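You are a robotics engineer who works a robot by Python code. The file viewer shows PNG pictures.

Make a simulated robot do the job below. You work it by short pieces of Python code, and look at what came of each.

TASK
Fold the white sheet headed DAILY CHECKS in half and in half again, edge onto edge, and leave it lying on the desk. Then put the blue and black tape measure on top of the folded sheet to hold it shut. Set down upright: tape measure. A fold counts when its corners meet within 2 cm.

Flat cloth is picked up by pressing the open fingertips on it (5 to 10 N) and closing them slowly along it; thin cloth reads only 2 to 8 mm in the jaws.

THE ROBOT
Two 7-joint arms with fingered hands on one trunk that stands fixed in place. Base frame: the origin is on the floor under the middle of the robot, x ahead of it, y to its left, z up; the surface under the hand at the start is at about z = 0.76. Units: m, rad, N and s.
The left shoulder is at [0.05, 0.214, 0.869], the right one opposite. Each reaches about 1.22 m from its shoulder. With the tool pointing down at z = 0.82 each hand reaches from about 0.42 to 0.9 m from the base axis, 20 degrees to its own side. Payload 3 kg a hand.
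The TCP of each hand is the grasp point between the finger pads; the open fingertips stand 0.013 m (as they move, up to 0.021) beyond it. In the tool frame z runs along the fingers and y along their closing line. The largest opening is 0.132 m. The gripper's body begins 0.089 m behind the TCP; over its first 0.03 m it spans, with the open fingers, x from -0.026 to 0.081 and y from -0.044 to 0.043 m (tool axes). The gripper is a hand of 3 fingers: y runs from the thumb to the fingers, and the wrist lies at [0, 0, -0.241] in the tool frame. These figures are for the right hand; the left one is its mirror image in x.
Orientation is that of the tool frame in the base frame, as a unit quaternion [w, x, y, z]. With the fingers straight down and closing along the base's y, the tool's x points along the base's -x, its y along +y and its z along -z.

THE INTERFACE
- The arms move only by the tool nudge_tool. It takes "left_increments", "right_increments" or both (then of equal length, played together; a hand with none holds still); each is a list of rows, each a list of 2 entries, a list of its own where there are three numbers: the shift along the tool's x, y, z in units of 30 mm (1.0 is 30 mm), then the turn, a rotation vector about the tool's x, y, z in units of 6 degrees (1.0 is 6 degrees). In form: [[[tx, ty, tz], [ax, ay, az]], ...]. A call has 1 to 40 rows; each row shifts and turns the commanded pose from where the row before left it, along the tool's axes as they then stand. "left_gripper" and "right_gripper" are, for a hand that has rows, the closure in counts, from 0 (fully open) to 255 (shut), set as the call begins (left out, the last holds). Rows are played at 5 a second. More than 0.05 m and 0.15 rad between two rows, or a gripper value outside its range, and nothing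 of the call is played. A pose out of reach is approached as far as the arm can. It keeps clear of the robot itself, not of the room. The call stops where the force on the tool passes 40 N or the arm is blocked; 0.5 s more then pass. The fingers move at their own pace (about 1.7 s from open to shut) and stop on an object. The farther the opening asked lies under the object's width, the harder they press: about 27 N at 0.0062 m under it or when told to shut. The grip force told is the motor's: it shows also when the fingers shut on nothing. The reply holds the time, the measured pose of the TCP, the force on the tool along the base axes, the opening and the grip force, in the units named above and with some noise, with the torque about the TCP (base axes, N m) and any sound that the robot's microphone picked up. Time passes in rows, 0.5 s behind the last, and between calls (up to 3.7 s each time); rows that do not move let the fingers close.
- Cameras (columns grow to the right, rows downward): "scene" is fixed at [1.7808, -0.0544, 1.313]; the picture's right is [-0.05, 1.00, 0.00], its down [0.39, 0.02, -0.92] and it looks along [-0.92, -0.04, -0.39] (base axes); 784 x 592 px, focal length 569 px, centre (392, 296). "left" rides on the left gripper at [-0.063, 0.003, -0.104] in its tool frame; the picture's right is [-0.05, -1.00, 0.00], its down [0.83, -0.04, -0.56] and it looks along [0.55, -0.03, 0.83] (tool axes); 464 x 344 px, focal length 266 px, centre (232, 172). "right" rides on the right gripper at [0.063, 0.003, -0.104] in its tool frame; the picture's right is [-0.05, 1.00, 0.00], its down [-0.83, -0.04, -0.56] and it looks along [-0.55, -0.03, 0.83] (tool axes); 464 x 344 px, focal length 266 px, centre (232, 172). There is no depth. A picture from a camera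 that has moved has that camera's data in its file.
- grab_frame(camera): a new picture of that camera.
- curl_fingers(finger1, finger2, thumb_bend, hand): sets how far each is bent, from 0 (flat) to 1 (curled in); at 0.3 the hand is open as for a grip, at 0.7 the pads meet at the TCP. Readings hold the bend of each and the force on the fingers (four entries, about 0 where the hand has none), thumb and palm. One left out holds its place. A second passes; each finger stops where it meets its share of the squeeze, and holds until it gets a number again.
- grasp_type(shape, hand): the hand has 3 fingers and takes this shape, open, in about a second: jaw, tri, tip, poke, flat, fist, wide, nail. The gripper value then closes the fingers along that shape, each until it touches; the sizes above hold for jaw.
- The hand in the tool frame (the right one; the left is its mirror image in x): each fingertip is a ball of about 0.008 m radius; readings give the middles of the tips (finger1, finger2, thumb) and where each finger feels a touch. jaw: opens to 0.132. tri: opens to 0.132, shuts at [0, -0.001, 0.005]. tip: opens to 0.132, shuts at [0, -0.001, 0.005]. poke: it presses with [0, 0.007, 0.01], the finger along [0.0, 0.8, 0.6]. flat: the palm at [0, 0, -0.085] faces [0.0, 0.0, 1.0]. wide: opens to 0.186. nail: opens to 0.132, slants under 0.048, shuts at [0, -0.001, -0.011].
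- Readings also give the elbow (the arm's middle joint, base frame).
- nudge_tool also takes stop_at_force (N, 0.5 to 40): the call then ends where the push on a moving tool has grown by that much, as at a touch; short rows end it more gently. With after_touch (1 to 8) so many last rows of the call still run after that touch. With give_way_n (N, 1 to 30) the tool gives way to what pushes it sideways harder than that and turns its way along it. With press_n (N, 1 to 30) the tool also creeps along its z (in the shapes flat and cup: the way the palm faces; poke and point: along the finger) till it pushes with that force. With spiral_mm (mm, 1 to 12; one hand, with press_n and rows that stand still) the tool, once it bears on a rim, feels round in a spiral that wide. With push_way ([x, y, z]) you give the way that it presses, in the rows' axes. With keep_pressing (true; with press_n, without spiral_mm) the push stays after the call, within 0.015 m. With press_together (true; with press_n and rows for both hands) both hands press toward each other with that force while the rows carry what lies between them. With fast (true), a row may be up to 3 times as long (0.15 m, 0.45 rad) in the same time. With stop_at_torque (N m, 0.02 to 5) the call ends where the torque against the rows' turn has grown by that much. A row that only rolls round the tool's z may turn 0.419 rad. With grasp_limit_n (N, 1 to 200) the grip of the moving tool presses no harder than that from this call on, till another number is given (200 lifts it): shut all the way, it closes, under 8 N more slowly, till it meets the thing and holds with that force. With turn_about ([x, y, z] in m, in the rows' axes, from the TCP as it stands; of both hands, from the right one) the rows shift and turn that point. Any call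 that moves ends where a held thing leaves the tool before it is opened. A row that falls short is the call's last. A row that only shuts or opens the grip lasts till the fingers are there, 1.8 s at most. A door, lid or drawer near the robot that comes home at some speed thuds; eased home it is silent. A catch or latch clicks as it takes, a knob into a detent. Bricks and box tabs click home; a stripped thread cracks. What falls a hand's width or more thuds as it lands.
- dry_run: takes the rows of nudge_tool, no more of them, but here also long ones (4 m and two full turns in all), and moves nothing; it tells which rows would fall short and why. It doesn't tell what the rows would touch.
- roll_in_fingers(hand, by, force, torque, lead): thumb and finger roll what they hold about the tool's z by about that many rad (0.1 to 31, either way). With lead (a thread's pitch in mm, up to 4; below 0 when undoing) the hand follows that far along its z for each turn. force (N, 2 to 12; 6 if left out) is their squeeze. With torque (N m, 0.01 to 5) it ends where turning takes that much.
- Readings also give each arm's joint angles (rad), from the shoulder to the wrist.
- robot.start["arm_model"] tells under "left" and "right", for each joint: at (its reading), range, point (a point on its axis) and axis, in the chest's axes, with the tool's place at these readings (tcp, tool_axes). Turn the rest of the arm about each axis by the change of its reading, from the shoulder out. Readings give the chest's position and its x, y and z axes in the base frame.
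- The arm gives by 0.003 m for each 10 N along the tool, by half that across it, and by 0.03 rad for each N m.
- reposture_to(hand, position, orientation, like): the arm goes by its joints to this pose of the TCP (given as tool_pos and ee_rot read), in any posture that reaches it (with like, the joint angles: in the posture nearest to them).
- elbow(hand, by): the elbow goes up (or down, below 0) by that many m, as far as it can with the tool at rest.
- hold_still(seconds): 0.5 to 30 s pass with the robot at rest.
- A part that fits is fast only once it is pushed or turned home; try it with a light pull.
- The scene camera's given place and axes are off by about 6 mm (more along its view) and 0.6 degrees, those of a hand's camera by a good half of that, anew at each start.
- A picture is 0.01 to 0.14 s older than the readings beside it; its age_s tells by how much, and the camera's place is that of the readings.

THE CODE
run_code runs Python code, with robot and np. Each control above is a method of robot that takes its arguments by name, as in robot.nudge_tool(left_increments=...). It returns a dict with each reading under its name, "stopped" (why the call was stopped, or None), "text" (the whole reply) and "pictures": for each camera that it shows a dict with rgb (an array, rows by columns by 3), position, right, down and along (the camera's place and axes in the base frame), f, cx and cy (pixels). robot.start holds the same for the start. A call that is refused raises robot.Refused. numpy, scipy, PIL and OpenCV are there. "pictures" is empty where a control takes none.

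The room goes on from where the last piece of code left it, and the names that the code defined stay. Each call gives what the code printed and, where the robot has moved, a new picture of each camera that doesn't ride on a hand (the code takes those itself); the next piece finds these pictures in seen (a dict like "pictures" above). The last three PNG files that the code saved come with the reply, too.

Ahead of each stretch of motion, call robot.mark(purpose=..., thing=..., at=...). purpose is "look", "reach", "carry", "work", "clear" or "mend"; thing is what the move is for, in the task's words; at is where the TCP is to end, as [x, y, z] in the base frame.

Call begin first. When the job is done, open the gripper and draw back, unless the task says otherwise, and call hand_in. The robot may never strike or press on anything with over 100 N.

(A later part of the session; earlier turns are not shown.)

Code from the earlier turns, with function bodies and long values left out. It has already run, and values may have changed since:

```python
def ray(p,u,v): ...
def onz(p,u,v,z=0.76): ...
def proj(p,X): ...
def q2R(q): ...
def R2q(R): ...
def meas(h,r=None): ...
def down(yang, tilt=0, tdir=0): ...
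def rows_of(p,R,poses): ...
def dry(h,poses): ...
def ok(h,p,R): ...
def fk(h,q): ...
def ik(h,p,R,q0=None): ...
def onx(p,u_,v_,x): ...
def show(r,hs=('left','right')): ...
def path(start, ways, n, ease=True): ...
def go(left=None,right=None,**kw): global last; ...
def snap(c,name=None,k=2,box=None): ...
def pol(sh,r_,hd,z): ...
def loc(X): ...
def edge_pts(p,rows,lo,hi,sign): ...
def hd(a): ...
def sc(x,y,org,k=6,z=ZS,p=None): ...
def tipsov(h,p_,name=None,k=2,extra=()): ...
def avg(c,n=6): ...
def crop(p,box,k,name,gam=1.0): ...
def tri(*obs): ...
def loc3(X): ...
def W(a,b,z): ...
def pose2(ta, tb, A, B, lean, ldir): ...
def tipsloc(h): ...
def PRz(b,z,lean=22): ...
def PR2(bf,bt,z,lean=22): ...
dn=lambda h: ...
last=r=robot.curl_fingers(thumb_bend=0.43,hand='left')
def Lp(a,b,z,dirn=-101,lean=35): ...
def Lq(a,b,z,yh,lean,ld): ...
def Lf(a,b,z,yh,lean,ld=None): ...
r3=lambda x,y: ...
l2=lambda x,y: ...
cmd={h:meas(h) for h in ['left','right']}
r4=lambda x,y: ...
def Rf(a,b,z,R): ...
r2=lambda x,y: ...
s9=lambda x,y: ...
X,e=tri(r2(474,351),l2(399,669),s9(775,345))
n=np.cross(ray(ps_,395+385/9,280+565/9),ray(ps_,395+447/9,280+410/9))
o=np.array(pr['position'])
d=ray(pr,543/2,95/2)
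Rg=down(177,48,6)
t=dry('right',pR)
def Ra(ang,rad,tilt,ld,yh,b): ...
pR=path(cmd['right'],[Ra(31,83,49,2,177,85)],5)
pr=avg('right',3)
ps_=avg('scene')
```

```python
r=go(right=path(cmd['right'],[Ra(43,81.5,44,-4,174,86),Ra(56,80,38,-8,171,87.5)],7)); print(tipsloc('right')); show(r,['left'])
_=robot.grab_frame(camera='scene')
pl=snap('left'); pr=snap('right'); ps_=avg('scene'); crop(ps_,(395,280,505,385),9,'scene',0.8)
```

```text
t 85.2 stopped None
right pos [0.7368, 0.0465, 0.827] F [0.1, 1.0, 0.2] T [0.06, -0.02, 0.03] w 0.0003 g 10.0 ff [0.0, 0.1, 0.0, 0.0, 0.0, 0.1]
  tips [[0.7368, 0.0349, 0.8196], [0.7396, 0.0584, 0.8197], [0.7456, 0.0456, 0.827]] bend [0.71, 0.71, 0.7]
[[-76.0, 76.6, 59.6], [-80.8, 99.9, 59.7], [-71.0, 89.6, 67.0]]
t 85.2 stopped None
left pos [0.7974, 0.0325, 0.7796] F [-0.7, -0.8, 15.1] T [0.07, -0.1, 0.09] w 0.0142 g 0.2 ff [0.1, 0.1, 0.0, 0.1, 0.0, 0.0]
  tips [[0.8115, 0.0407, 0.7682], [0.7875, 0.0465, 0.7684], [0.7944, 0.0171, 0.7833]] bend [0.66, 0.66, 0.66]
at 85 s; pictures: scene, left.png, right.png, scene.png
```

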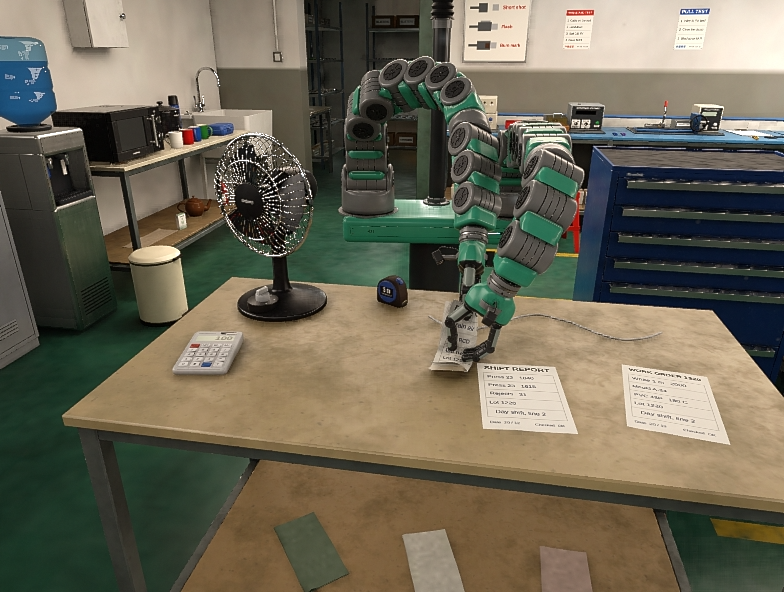

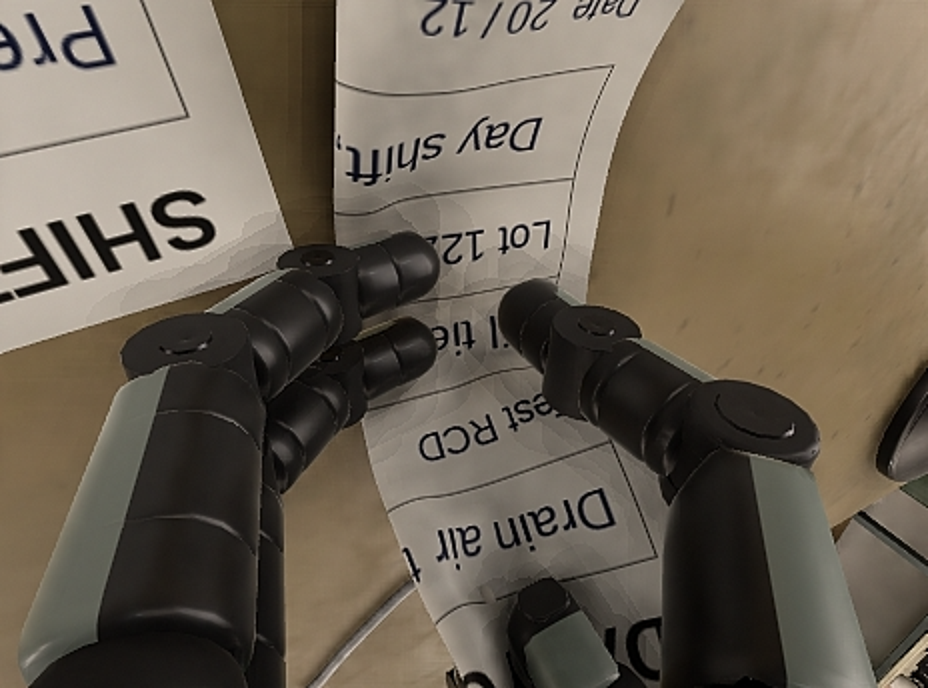

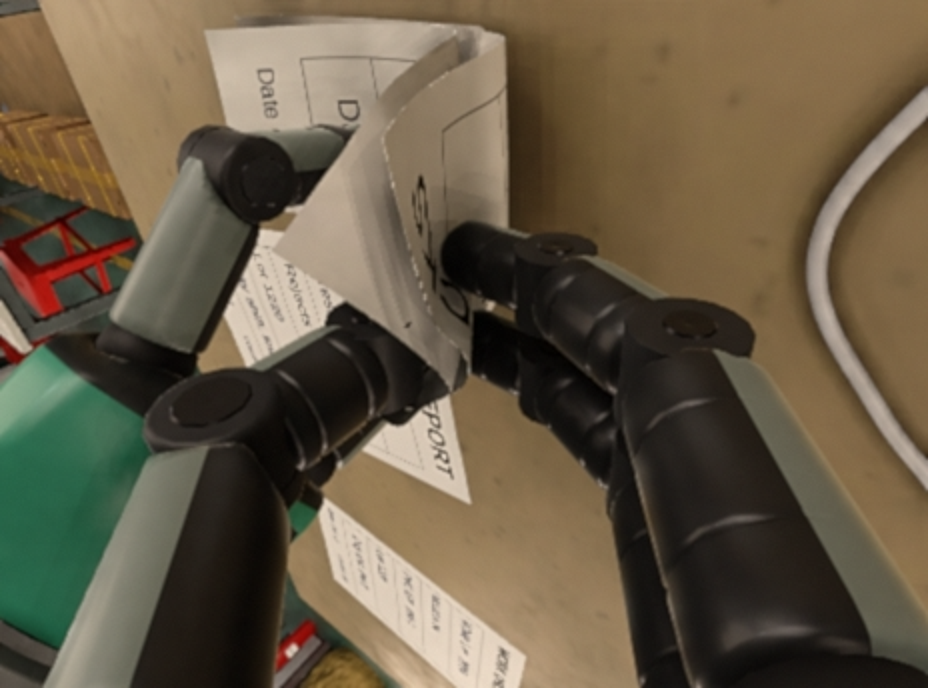

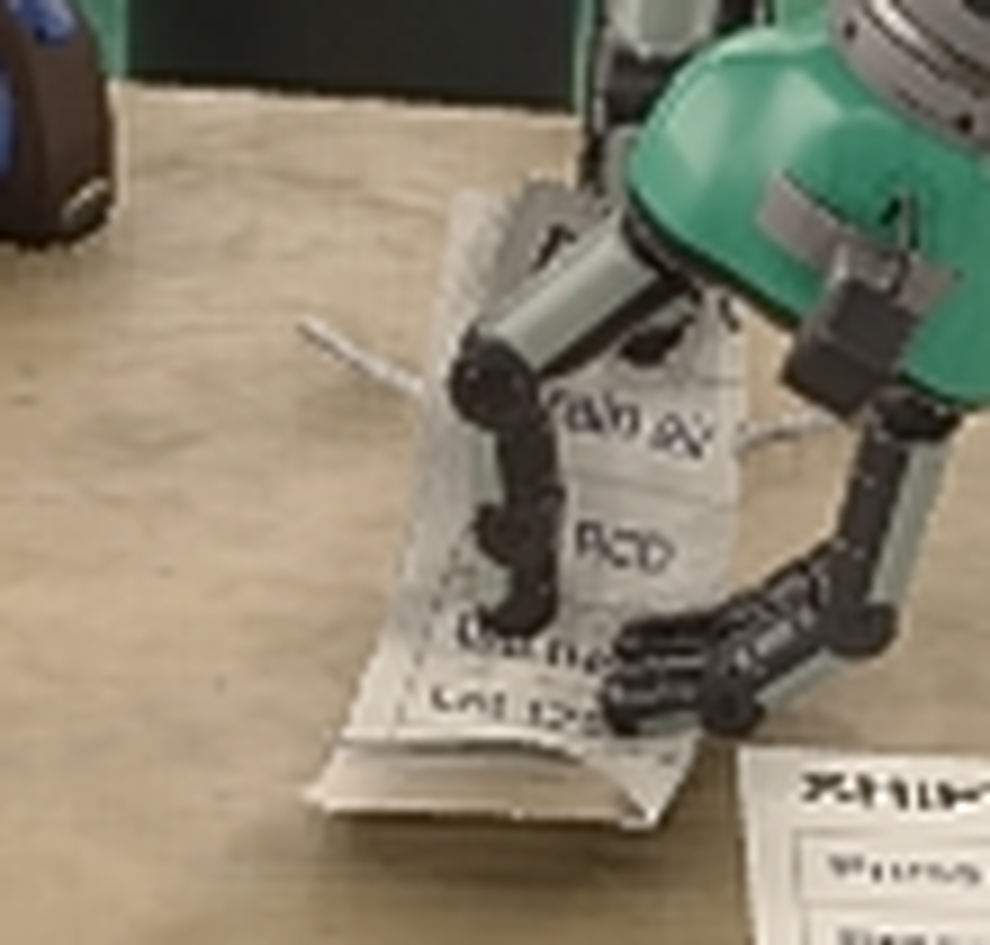

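```python
cmd['left']=meas('left'); p,R=cmd['left']
Lw=(np.array([0.795,0.105,0.85]),down(85,22,-95))
pL=path((p,R),[(p+[0,0.006,0.022],R),Lw],9)
hang=(np.array([0.703,-0.072,0.945]),down(5,22,5))
pR=[cmd['right']]*4+path(cmd['right'],[(np.array([0.733,0.025,0.885]),down(158,26,-12)),(np.array([0.725,-0.02,0.935]),down(100,8,-15)),(np.array([0.71,-0.055,0.948]),down(45,12,5)),hang],33)
pL=pL+[pL[-1]]*(len(pR)-len(pL))
rr=np.array(rows_of(*cmd['right'],pR)); print(np.linalg.norm(rr[:,1],axis=1).max()*np.radians(6))
t=robot.dry_run(left_increments=rows_of(*cmd['left'],pL),right_increments=rows_of(*cmd['right'],pR))['text']; print(t)
if 'short' not in t:
    robot.mark(purpose='work',thing='white sheet headed DAILY CHECKS',at=hang[0].tolist())
    r=go(left=pL,right=pR); print(r['right_elbow'])
    _=robot.grab_frame(camera='scene')
    pl=snap('left'); pr=snap('right'); ps_=avg('scene'); crop(ps_,(360,220,500,370),7,'scene',0.8)
```

```text
0.119937863137318
every row is in reach
left fingertips at the last pose, as now bent (base frame): [[0.807, 0.116, 0.833], [0.783, 0.118, 0.833], [0.793, 0.089, 0.846]]
right fingertips at the last pose, as now bent (base frame): [[0.709, -0.06, 0.939], [0.712, -0.084, 0.94], [0.701, -0.073, 0.937]]
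t 93.0 stopped None
left pos [0.7939, 0.1048, 0.8449] F [-0.4, 0.3, 0.3] T [0.0, 0.02, -0.01] w 0.0141 g 0.0 ff [0.0, 0.1, 0.0, 0.1, 0.0, 0.1]
  tips [[0.8062, 0.1163, 0.8344], [0.7831, 0.1181, 0.8343], [0.7927, 0.0889, 0.8475]] bend [0.65, 0.65, 0.66]
right pos [0.7058, -0.0728, 0.9444] F [0.1, -0.9, 1.1] T [0.0, -0.02, -0.01] w 0.0003 g 10.3 ff [0.1, 0.1, 0.0, 0.1, 0.0, 0.1]
  tips [[0.7102, -0.0601, 0.9401], [0.7124, -0.0851, 0.9395], [0.7003, -0.0728, 0.9367]] bend [0.72, 0.72, 0.7]
[0.3866, -0.0805, 1.3368]
at 95 s; pictures: scene, left.png, right.png, scene.png
```

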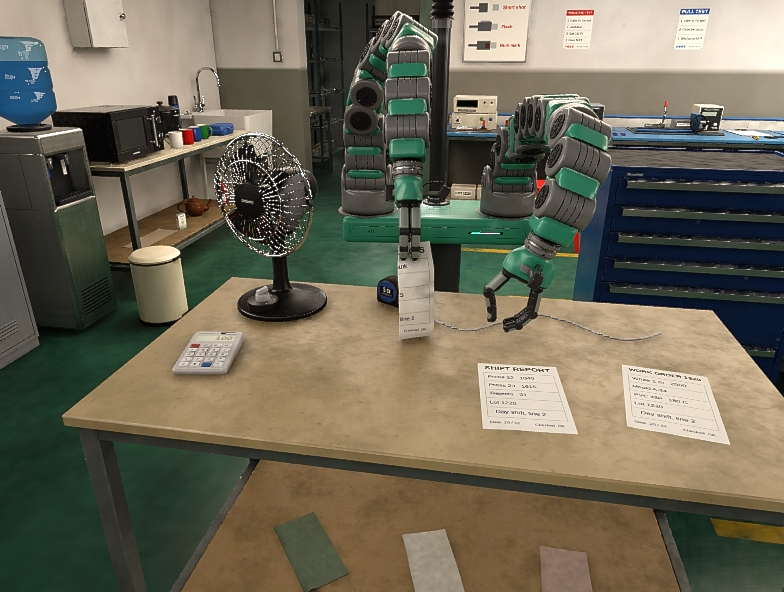

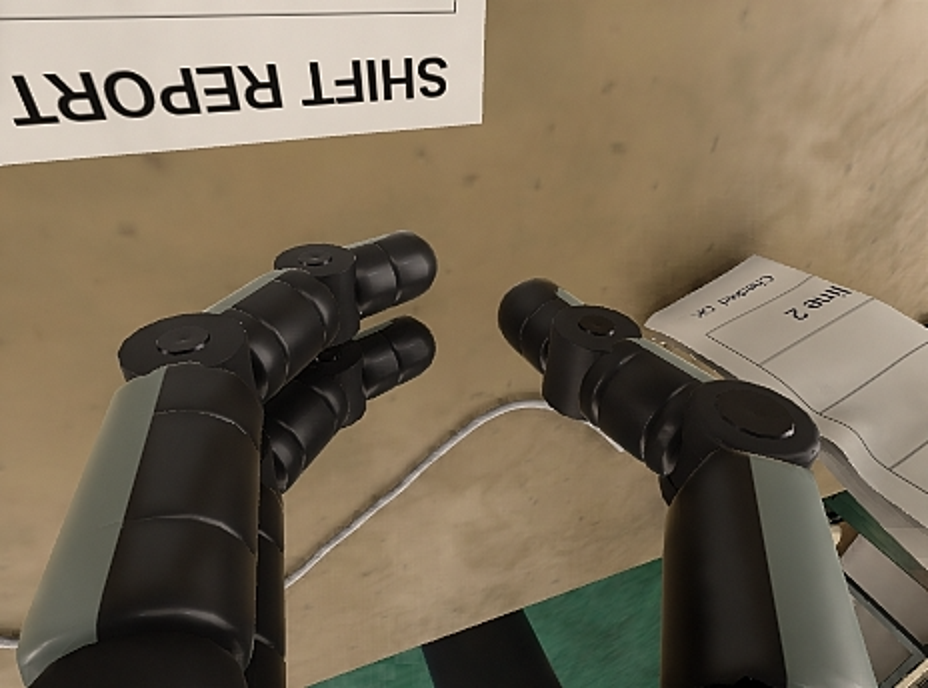

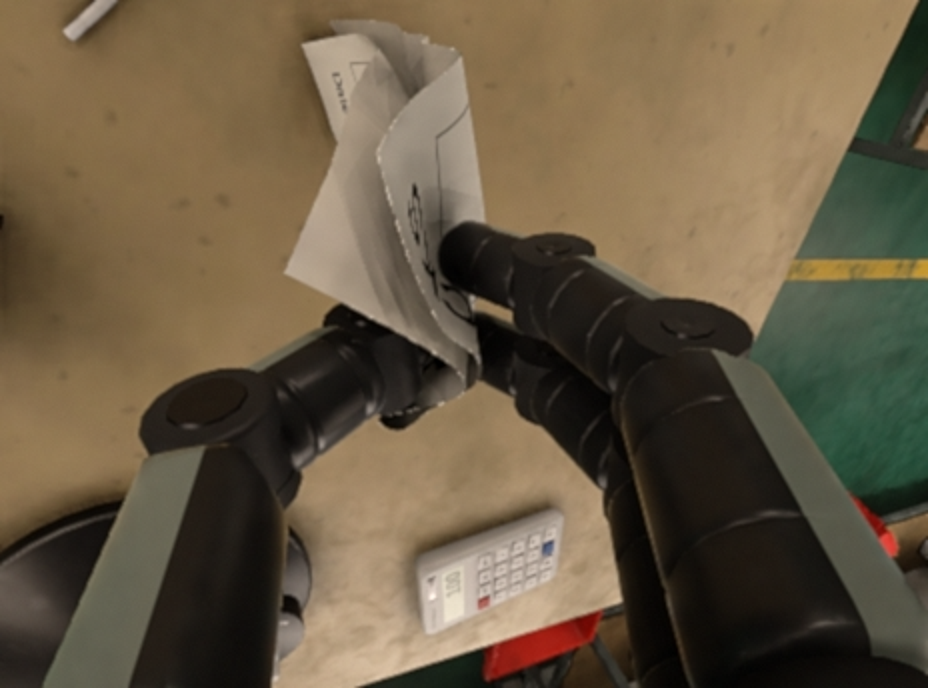

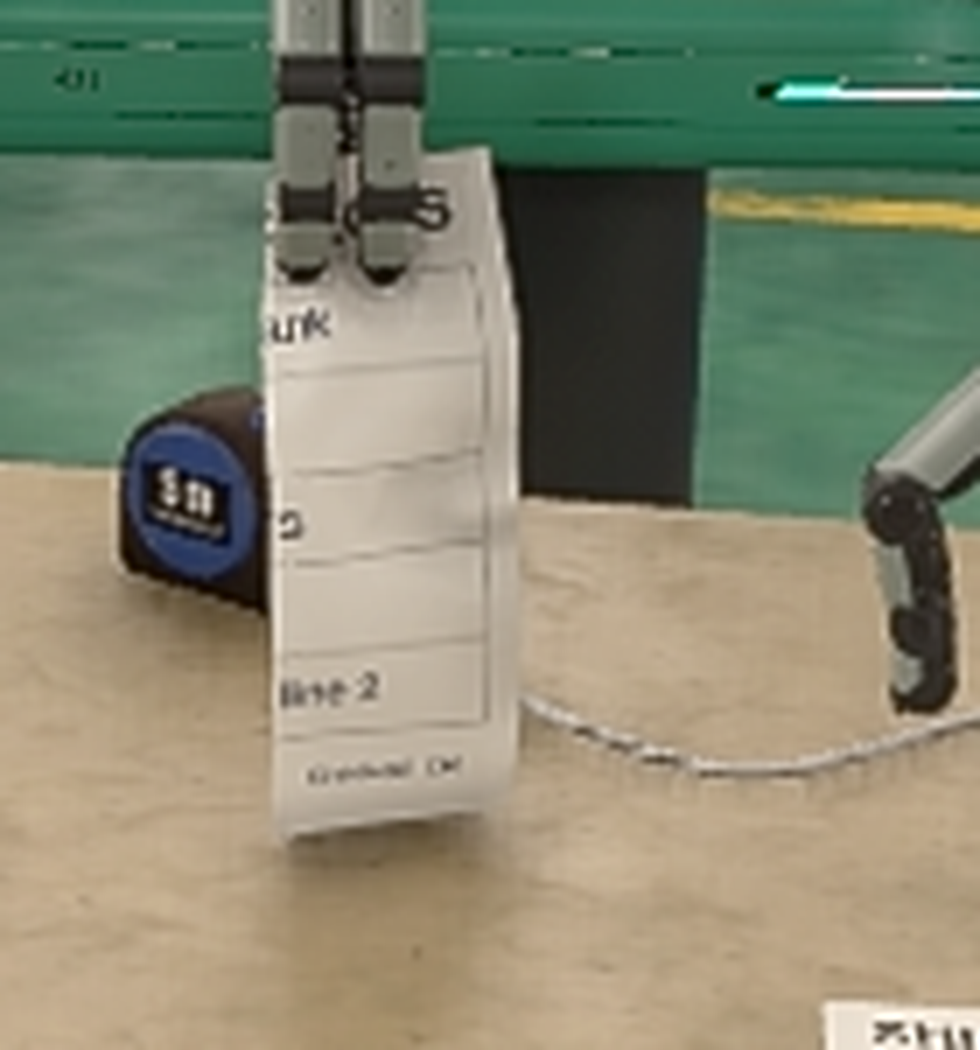

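```python
s7=lambda x,y:(ps_,360+x/7,220+y/7); l2=lambda x,y:(pl,x/2,y/2); r2=lambda x,y:(pr,x/2,y/2)
for n,o in [('foot crease',(s7(288,842),l2(755,255))),('foot open',(s7(487,812),l2(644,325))),('frame174 open',(s7(489,721),l2(706,335))),('174 crease',(s7(277,738),l2(810,278))),
            ('146 open',(s7(488,637),l2(760,366))),('146 crease',(s7(277,656),l2(872,298))),('117 open',(s7(485,540),l2(820,412))),('117 crease',(s7(277,567),l2(926,340))),('89 open',(s7(484,455),l2(886,469))),('32 open',(s7(474,263),r2(437,137)))]:
    X,e=tri(*o); print(n,X,e)
print(meas('right')[0])
```

```text
foot crease [ 0.7331 -0.0868  0.7645] [array([-0.1, -0.3]), array([-0.5, -0.4])]
foot open [ 0.7036 -0.0275  0.7605] [array([-0.1, -0.2]), array([-0.3, -0.2])]
frame174 open [ 0.7216 -0.0279  0.7993] [array([0., 0.]), array([0.1, 0.1])]
174 crease [ 0.7336 -0.0895  0.7967] [array([0.2, 0.7]), array([1.3, 1.1])]
146 open [ 0.724  -0.029   0.8276] [array([-0. ,  0.1]), array([0.2, 0.1])]
146 crease [ 0.7381 -0.0896  0.8251] [array([0.1, 0.7]), array([1.6, 1.3])]
117 open [ 0.7213 -0.0304  0.8559] [array([0.1, 0.6]), array([1.4, 1.5])]
117 crease [ 0.732  -0.0901  0.8502] [array([0.1, 0.9]), array([2. , 1.8])]
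89 open [ 0.7173 -0.0315  0.8813] [array([-0. ,  0.4]), array([0.9, 1.1])]
32 open [ 0.7    -0.0354  0.9344] [array([ 0., -0.]), array([0. , 0.2])]
[ 0.7058 -0.0728  0.9444]
at 95 s; pictures: none, as the robot has not moved
```

```python
cmd['right']=meas('right')
def Rd(x,y,z,t): return (np.array([x,y,z]),down(5,t,5))
pR=path(cmd['right'],[Rd(0.696,-0.056,0.946,22),Rd(0.697,-0.053,0.925,33),Rd(0.703,-0.052,0.90,47),Rd(0.711,-0.051,0.87,56),Rd(0.722,-0.05,0.828,59)],20)
t=dry('right',pR); print(t)
if 'short' not in t:
    robot.mark(purpose='work',thing='white sheet headed DAILY CHECKS',at=pR[-1][0].tolist())
    r=go(right=pR); print(r['right_elbow'])
    _=robot.grab_frame(camera='scene')
    pl=snap('left'); pr=snap('right'); ps_=avg('scene'); crop(ps_,(365,270,485,375),8,'scene',0.8)
```

```text
every row is in reach
right fingertips at the last pose, as now bent (base frame): [[0.727, -0.037, 0.827], [0.729, -0.061, 0.827], [0.722, -0.049, 0.819]]
t 103.6 stopped None
right pos [0.7201, -0.0492, 0.8287] F [-0.4, -0.6, -0.1] T [-0.01, 0.03, 0.05] w 0.0003 g 9.6 ff [0.0, 0.0, 0.0, 0.0, 0.0, 0.0]
  tips [[0.7251, -0.0364, 0.828], [0.7284, -0.0613, 0.8279], [0.7203, -0.0486, 0.8193]] bend [0.72, 0.72, 0.7]
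[0.4326, -0.1464, 1.2082]
at 104 s; pictures: scene, left.png, right.png, scene.png
```

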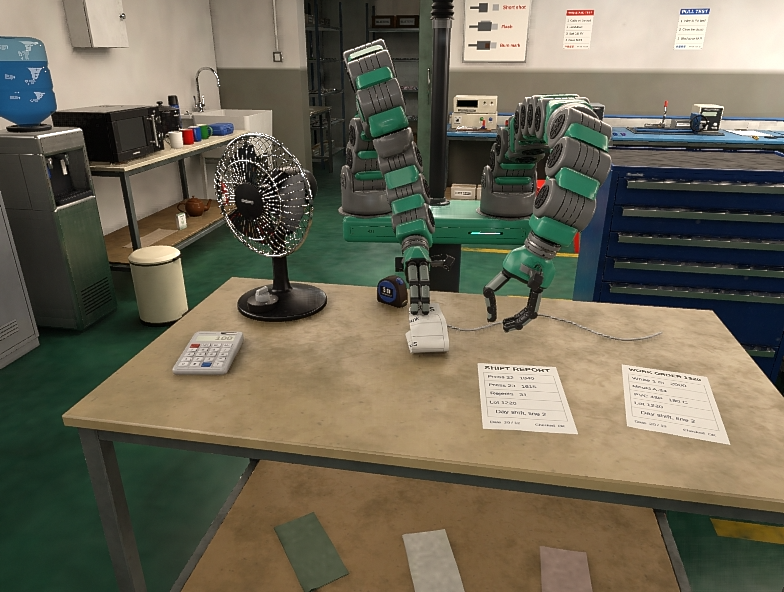

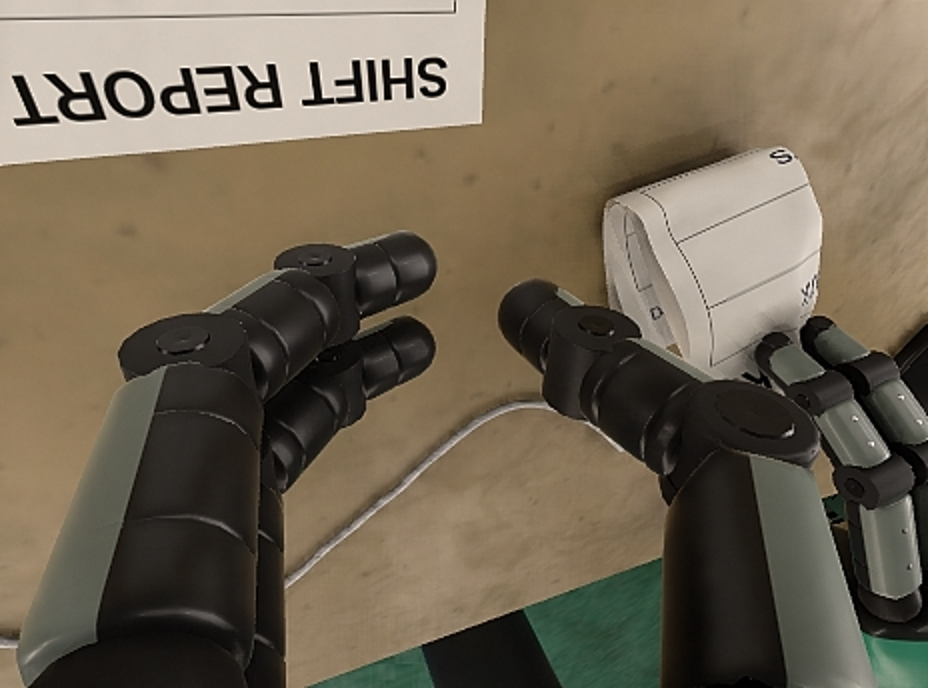

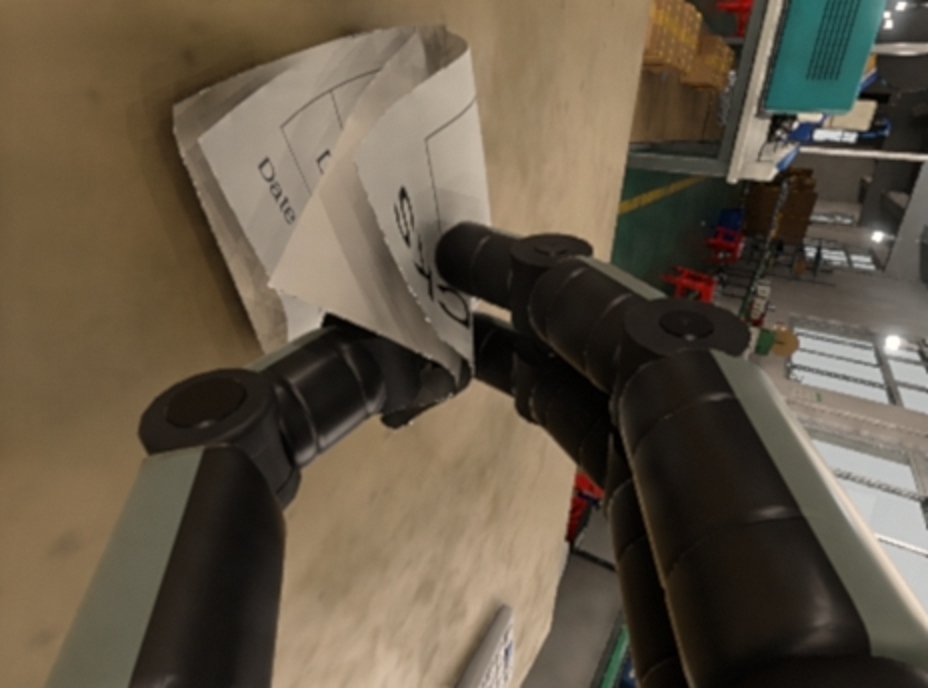

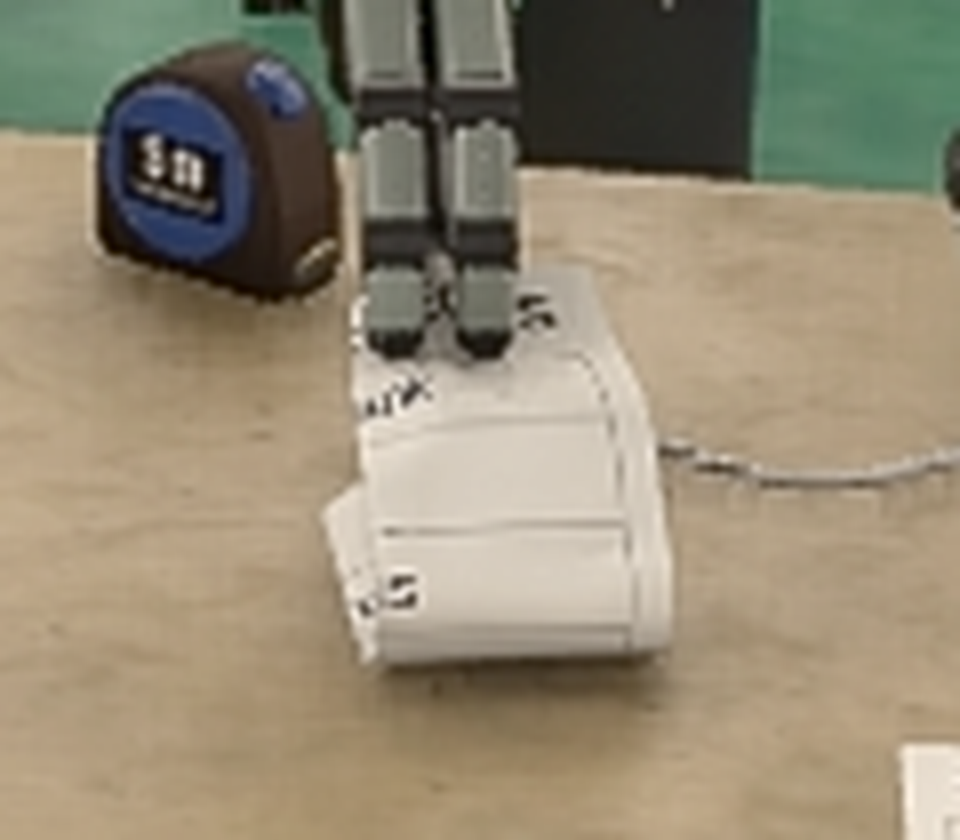

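```python
s8=lambda x,y:(ps_,365+x/8,270+y/8)
for n,o in [('32 open',(s8(590,357),l2(712,366),r2(427,138))),('60 open',(s8(610,414),l2(706,308))),('89 open',(s8(626,521),l2(676,243))),('117 open',(s8(630,628),l2(640,190))),
            ('60 crease',(s8(365,440),l2(822,250))),('89 crease',(s8(378,533),l2(809,183))),('s',(s8(400,592),l2(780,156)))]:
    X,e=tri(*o); print(n,X,e)
for z in (0.761,0.766,0.772): print(z,'foot open',onz(pr,173/2,105/2,z),'foot edge',onz(pr,262/2,345/2,z),'crease corner',onz(ps_,365+322/8,270+512/8,z),'lower open edge',onz(pr,330/2,42/2,z),onz(pl,606/2,290/2,z))
crop(pl,(285,60,440,215),7,'left',0.9)
```

```text
32 open [ 0.7239 -0.0106  0.8195] [array([-0.1,  0.2]), array([-1.1,  0.5]), array([1.8, 1.2])]
60 open [ 0.7502 -0.0055  0.8155] [array([0.2, 0.5]), array([1.2, 1. ])]
89 open [ 0.7701 -0.0017  0.7964] [array([0.1, 0.2]), array([0.5, 0.3])]
117 open [ 0.7834 -0.0002  0.7734] [array([0.2, 0.3]), array([0.8, 0.5])]
60 crease [ 0.7593 -0.0666  0.811 ] [array([0.2, 0.6]), array([1.4, 1.1])]
89 crease [ 0.7838 -0.0628  0.798 ] [array([0.2, 0.5]), array([1.2, 0.8])]
s [ 0.792  -0.057   0.7861] [array([0.2, 0.5]), array([1.2, 0.8])]
0.761 foot open [ 0.707  -0.0045  0.761 ] foot edge [ 0.7154 -0.0708  0.761 ] crease corner [ 0.6985 -0.079   0.761 ] lower open edge [0.7595 0.0077 0.761 ] [0.7314 0.0002 0.761 ]
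0.766 foot open [ 0.7038 -0.0041  0.766 ] foot edge [ 0.7119 -0.0677  0.766 ] crease corner [ 0.7083 -0.0787  0.766 ] lower open edge [0.7543 0.0076 0.766 ] [0.7351 0.0042 0.766 ]
0.772 foot open [ 0.7001 -0.0035  0.772 ] foot edge [ 0.7078 -0.064   0.772 ] crease corner [ 0.72   -0.0785  0.772 ] lower open edge [0.748  0.0075 0.772 ] [0.7394 0.0089 0.772 ]
at 104 s; pictures: left.png
```

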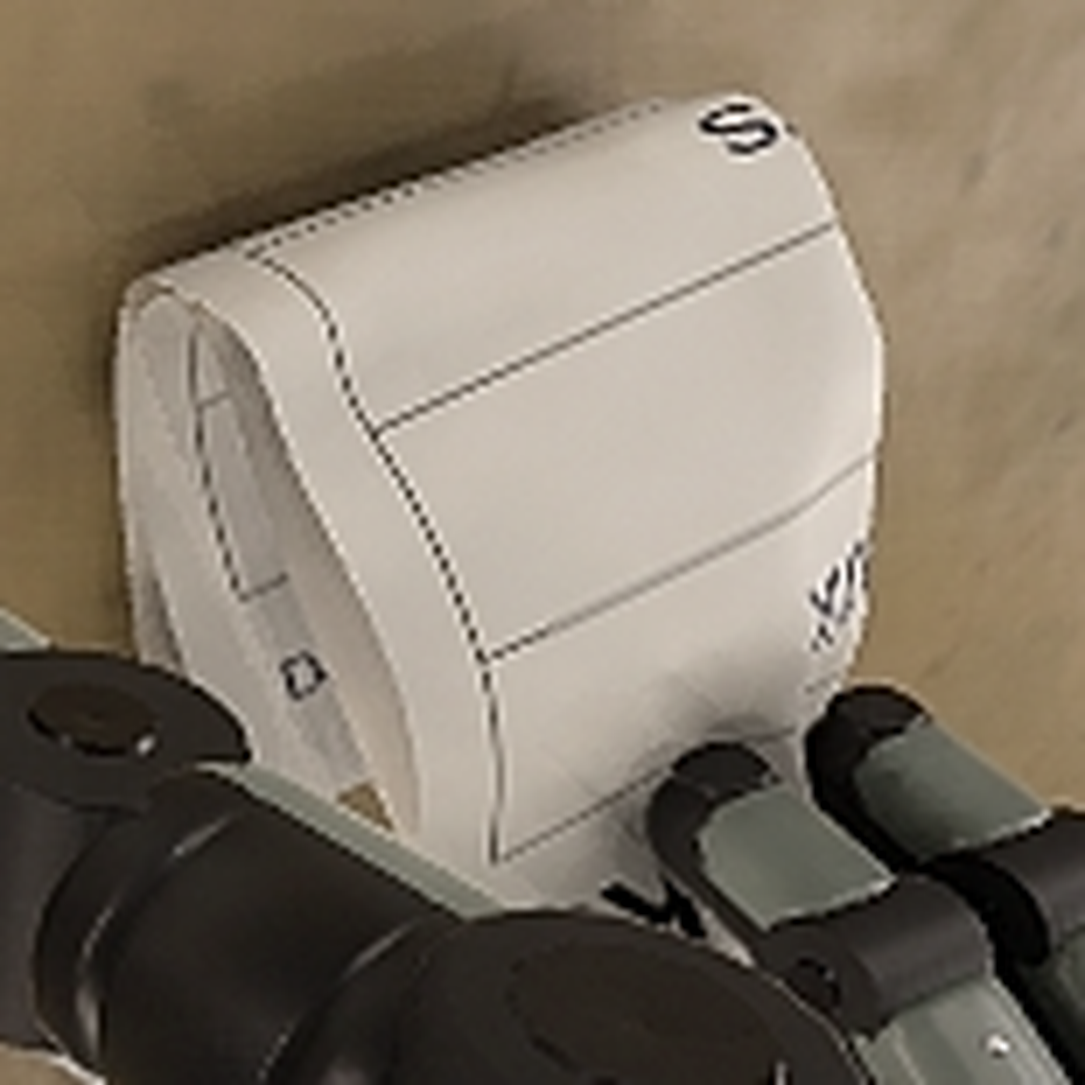

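```python
def Rd(x,y,z,t,d=7): return (np.array([x,y,z]),down(d,t,d))
pR=path(cmd['right'],[Rd(0.736,-0.055,0.815,59),Rd(0.744,-0.058,0.793,58)],8)
pL=path(cmd['left'],[(np.array([0.80,0.062,0.845]),down(92,14,-85))],8)
t=robot.dry_run(left_increments=rows_of(*cmd['left'],pL),right_increments=rows_of(*cmd['right'],pR))['text']; print(t)
if 'short' not in t:
    robot.mark(purpose='work',thing='white sheet headed DAILY CHECKS',at=pR[-1][0].tolist())
    r=go(left=pL,right=pR,left_gripper=190); print(r['right_elbow'])
    _=robot.grab_frame(camera='scene')
    pl=snap('left'); pr=snap('right'); ps_=avg('scene'); crop(ps_,(365,280,485,385),8,'scene',0.8)
```

```text
every row is in reach
left fingertips at the last pose, as now bent (base frame): [[0.811, 0.077, 0.83], [0.787, 0.076, 0.83], [0.8, 0.046, 0.839]]
right fingertips at the last pose, as now bent (base frame): [[0.748, -0.044, 0.792], [0.751, -0.068, 0.792], [0.743, -0.057, 0.784]]
t 105.6 stopped None
left pos [0.7998, 0.0613, 0.839] F [-0.5, -0.3, -0.5] T [0.0, -0.01, -0.03] w 0.0327 g 0.1 ff [0.1, 0.0, 0.1, 0.0, 0.1, 0.0]
  tips [[0.8108, 0.0851, 0.8281], [0.787, 0.0842, 0.8274], [0.8006, 0.0351, 0.8415]] bend [0.6, 0.6, 0.6]
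right pos [0.7432, -0.0579, 0.7933] F [0.6, 0.3, 0.2] T [0.03, -0.02, 0.0] w 0.0003 g 10.3 ff [0.1, 0.1, 0.0, 0.0, 0.0, 0.0]
  tips [[0.7477, -0.045, 0.7925], [0.752, -0.0697, 0.7924], [0.7433, -0.0573, 0.7839]] bend [0.72, 0.72, 0.7]
[0.4518, -0.1624, 1.1775]
at 106 s; pictures: scene, left.png, right.png, scene.png
```

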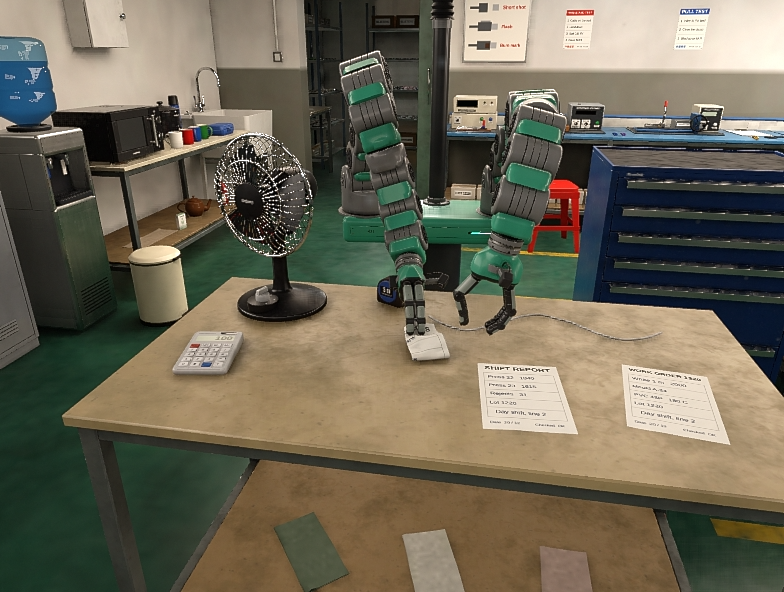

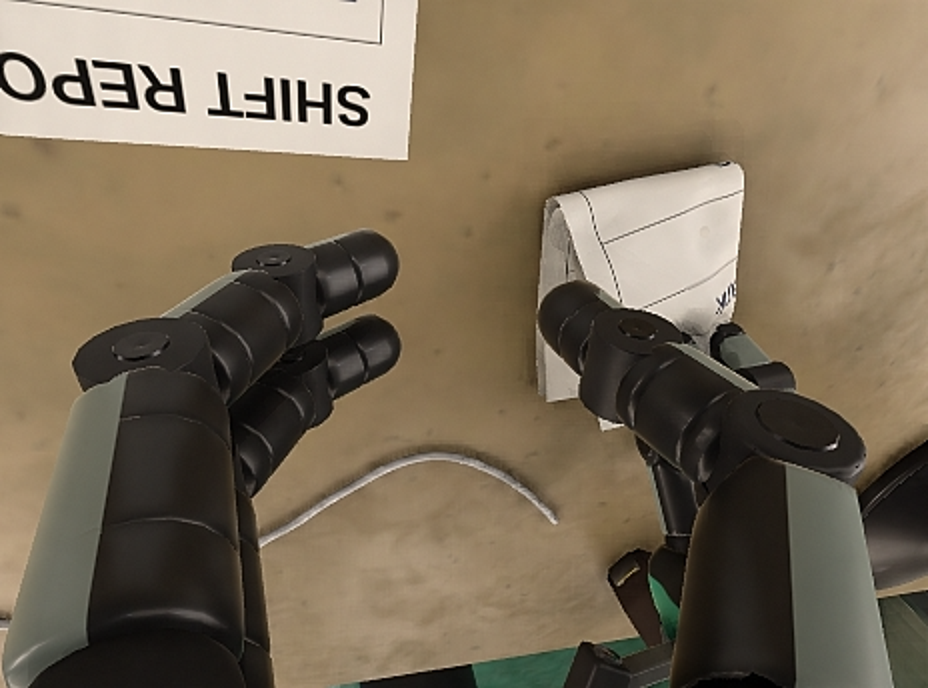

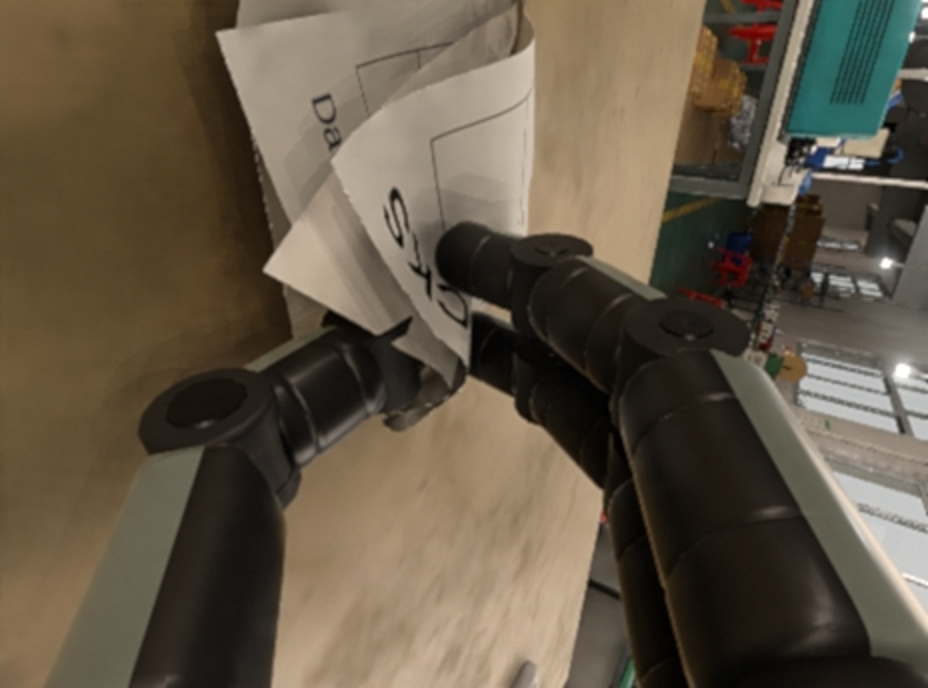

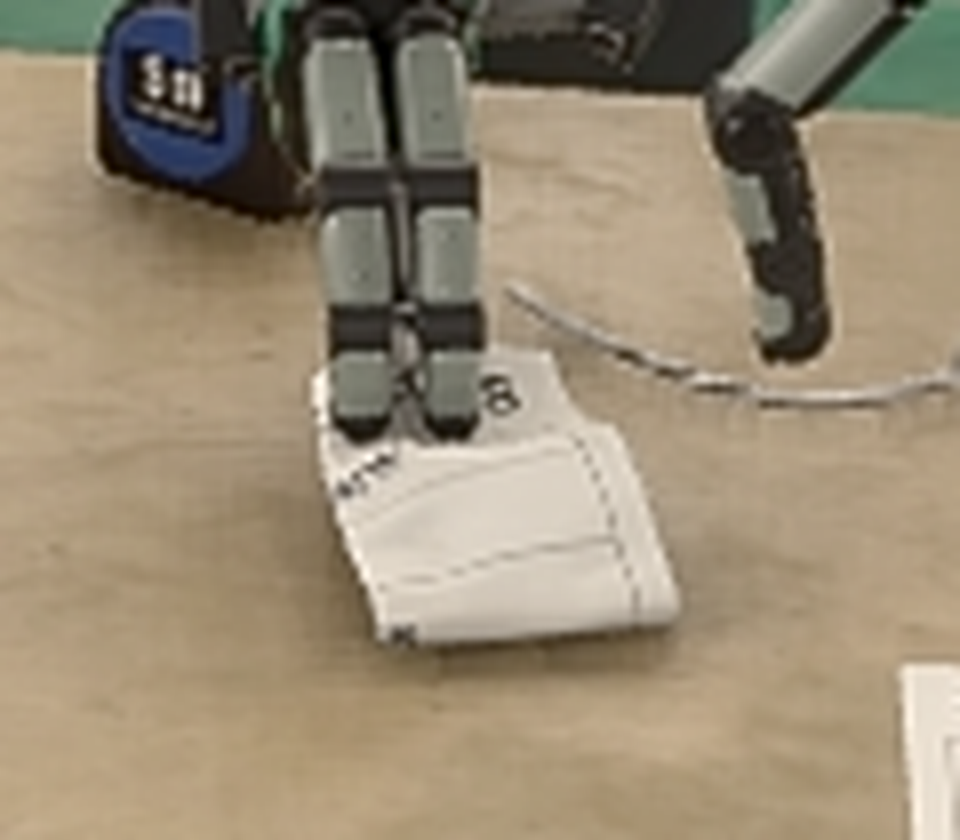

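```python
s8=lambda x,y:(ps_,365+x/8,280+y/8)
for n,o in [('89 open',(s8(617,540),l2(603,243))),('60 open',(s8(576,445),l2(623,311))),('89 crease',(s8(368,588),l2(744,190))),('s',(s8(402,635),l2(724,163))),('apex open',(s8(680,615),l2(549,200))),
            ('hdr outer corner',(s8(550,352),r2(332,155),l2(600,431))),('foot inner corner',(r2(217,33),l2(548,403)))]:
    X,e=tri(*o); print(n,X,e)
for z in (0.761,0.766): print(z,'foot outer',onz(pl,539/2,393/2,z),'foot edge',onz(pr,290/2,330/2,z),'open edge',onz(pl,540/2,250/2,z))
crop(pl,(255,70,395,230),7,'left',0.9)
```

```text
89 open [ 0.7922 -0.0045  0.7812] [array([-0.1, -0.1]), array([-0.3, -0.2])]
60 open [ 0.7701 -0.0133  0.7941] [array([0.5, 0.6]), array([1.7, 1.4])]
89 crease [ 0.8086 -0.0642  0.7741] [array([0.3, 0.4]), array([1.2, 0.9])]
s [ 0.817  -0.0563  0.7669] [array([0., 0.]), array([0.2, 0.1])]
apex open [0.8023 0.0114 0.766 ] [array([0.1, 0.1]), array([0.3, 0.2])]
hdr outer corner [ 0.7091 -0.0187  0.7908] [array([0.4, 0.2]), array([2.3, 5.3]), array([-0.9,  0.4])]
foot inner corner [ 0.7091 -0.0024  0.7692] [array([2.9, 5. ]), array([-1.6,  0.4])]
0.761 foot outer [ 0.7088 -0.0027  0.761 ] foot edge [ 0.7192 -0.0581  0.761 ] open edge [0.781  0.0094 0.761 ]
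0.766 foot outer [ 0.713  -0.0001  0.766 ] foot edge [ 0.7153 -0.0552  0.766 ] open edge [0.7832 0.0118 0.766 ]
at 106 s; pictures: left.png
```

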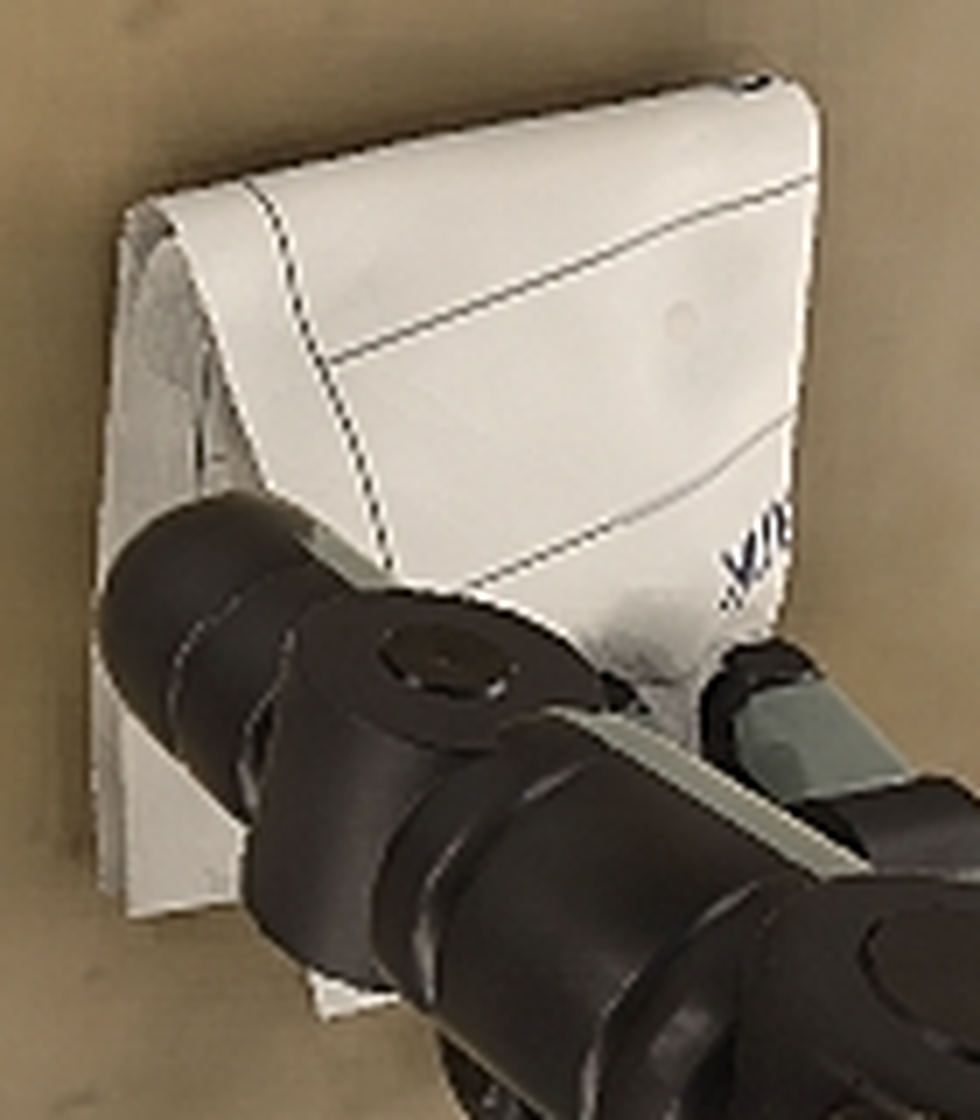

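```python
lf1,lf2,lth=[np.array(t) for t in last['left_fingertips']]
def LP(dx,z,dy=0): return pose2(lf2,lth,[0.8015+dx,-0.004+dy,0.76+z],[0.8105+dx,-0.054+dy,0.76+z],6,8)
pL=path(cmd['left'],[LP(-0.003,0.062,0.02),LP(-0.005,0.04),LP(-0.003,0.024),LP(0,0.014)],11)
t=dry('left',pL); print(t)
if 'short' not in t:
    robot.mark(purpose='work',thing='white sheet headed DAILY CHECKS',at=pL[-1][0].tolist())
    r=go(left=pL); show(r,['right'])
    _=robot.grab_frame(camera='scene')
    pl=snap('left'); pr=snap('right'); ps_=avg('scene'); crop(ps_,(365,280,485,385),8,'scene',0.8)
```

```text
every row is in reach
left fingertips at the last pose, as now bent (base frame): [[0.824, -0.004, 0.776], [0.801, -0.003, 0.773], [0.81, -0.054, 0.773]]
t 108.3 stopped None
left pos [0.8087, -0.0297, 0.7774] F [-5.9, 0.8, 6.9] T [-0.09, 0.09, -0.13] w 0.0329 g 0.0 ff [0.0, 0.0, 0.0, 0.0, 0.0, 0.0]
  tips [[0.8224, -0.0049, 0.7747], [0.7981, -0.0042, 0.7729], [0.8075, -0.0543, 0.7724]] bend [0.6, 0.6, 0.6]
t 108.3 stopped None
right pos [0.7445, -0.0568, 0.7919] F [4.5, -0.5, -2.1] T [-0.06, 0.01, 0.03] w 0.0003 g 10.3 ff [0.0, 0.0, 0.0, 0.1, 0.1, 0.1]
  tips [[0.749, -0.0439, 0.7911], [0.7533, -0.0686, 0.791], [0.7446, -0.0562, 0.7825]] bend [0.72, 0.72, 0.7]
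at 108 s; pictures: scene, left.png, right.png, scene.png
```

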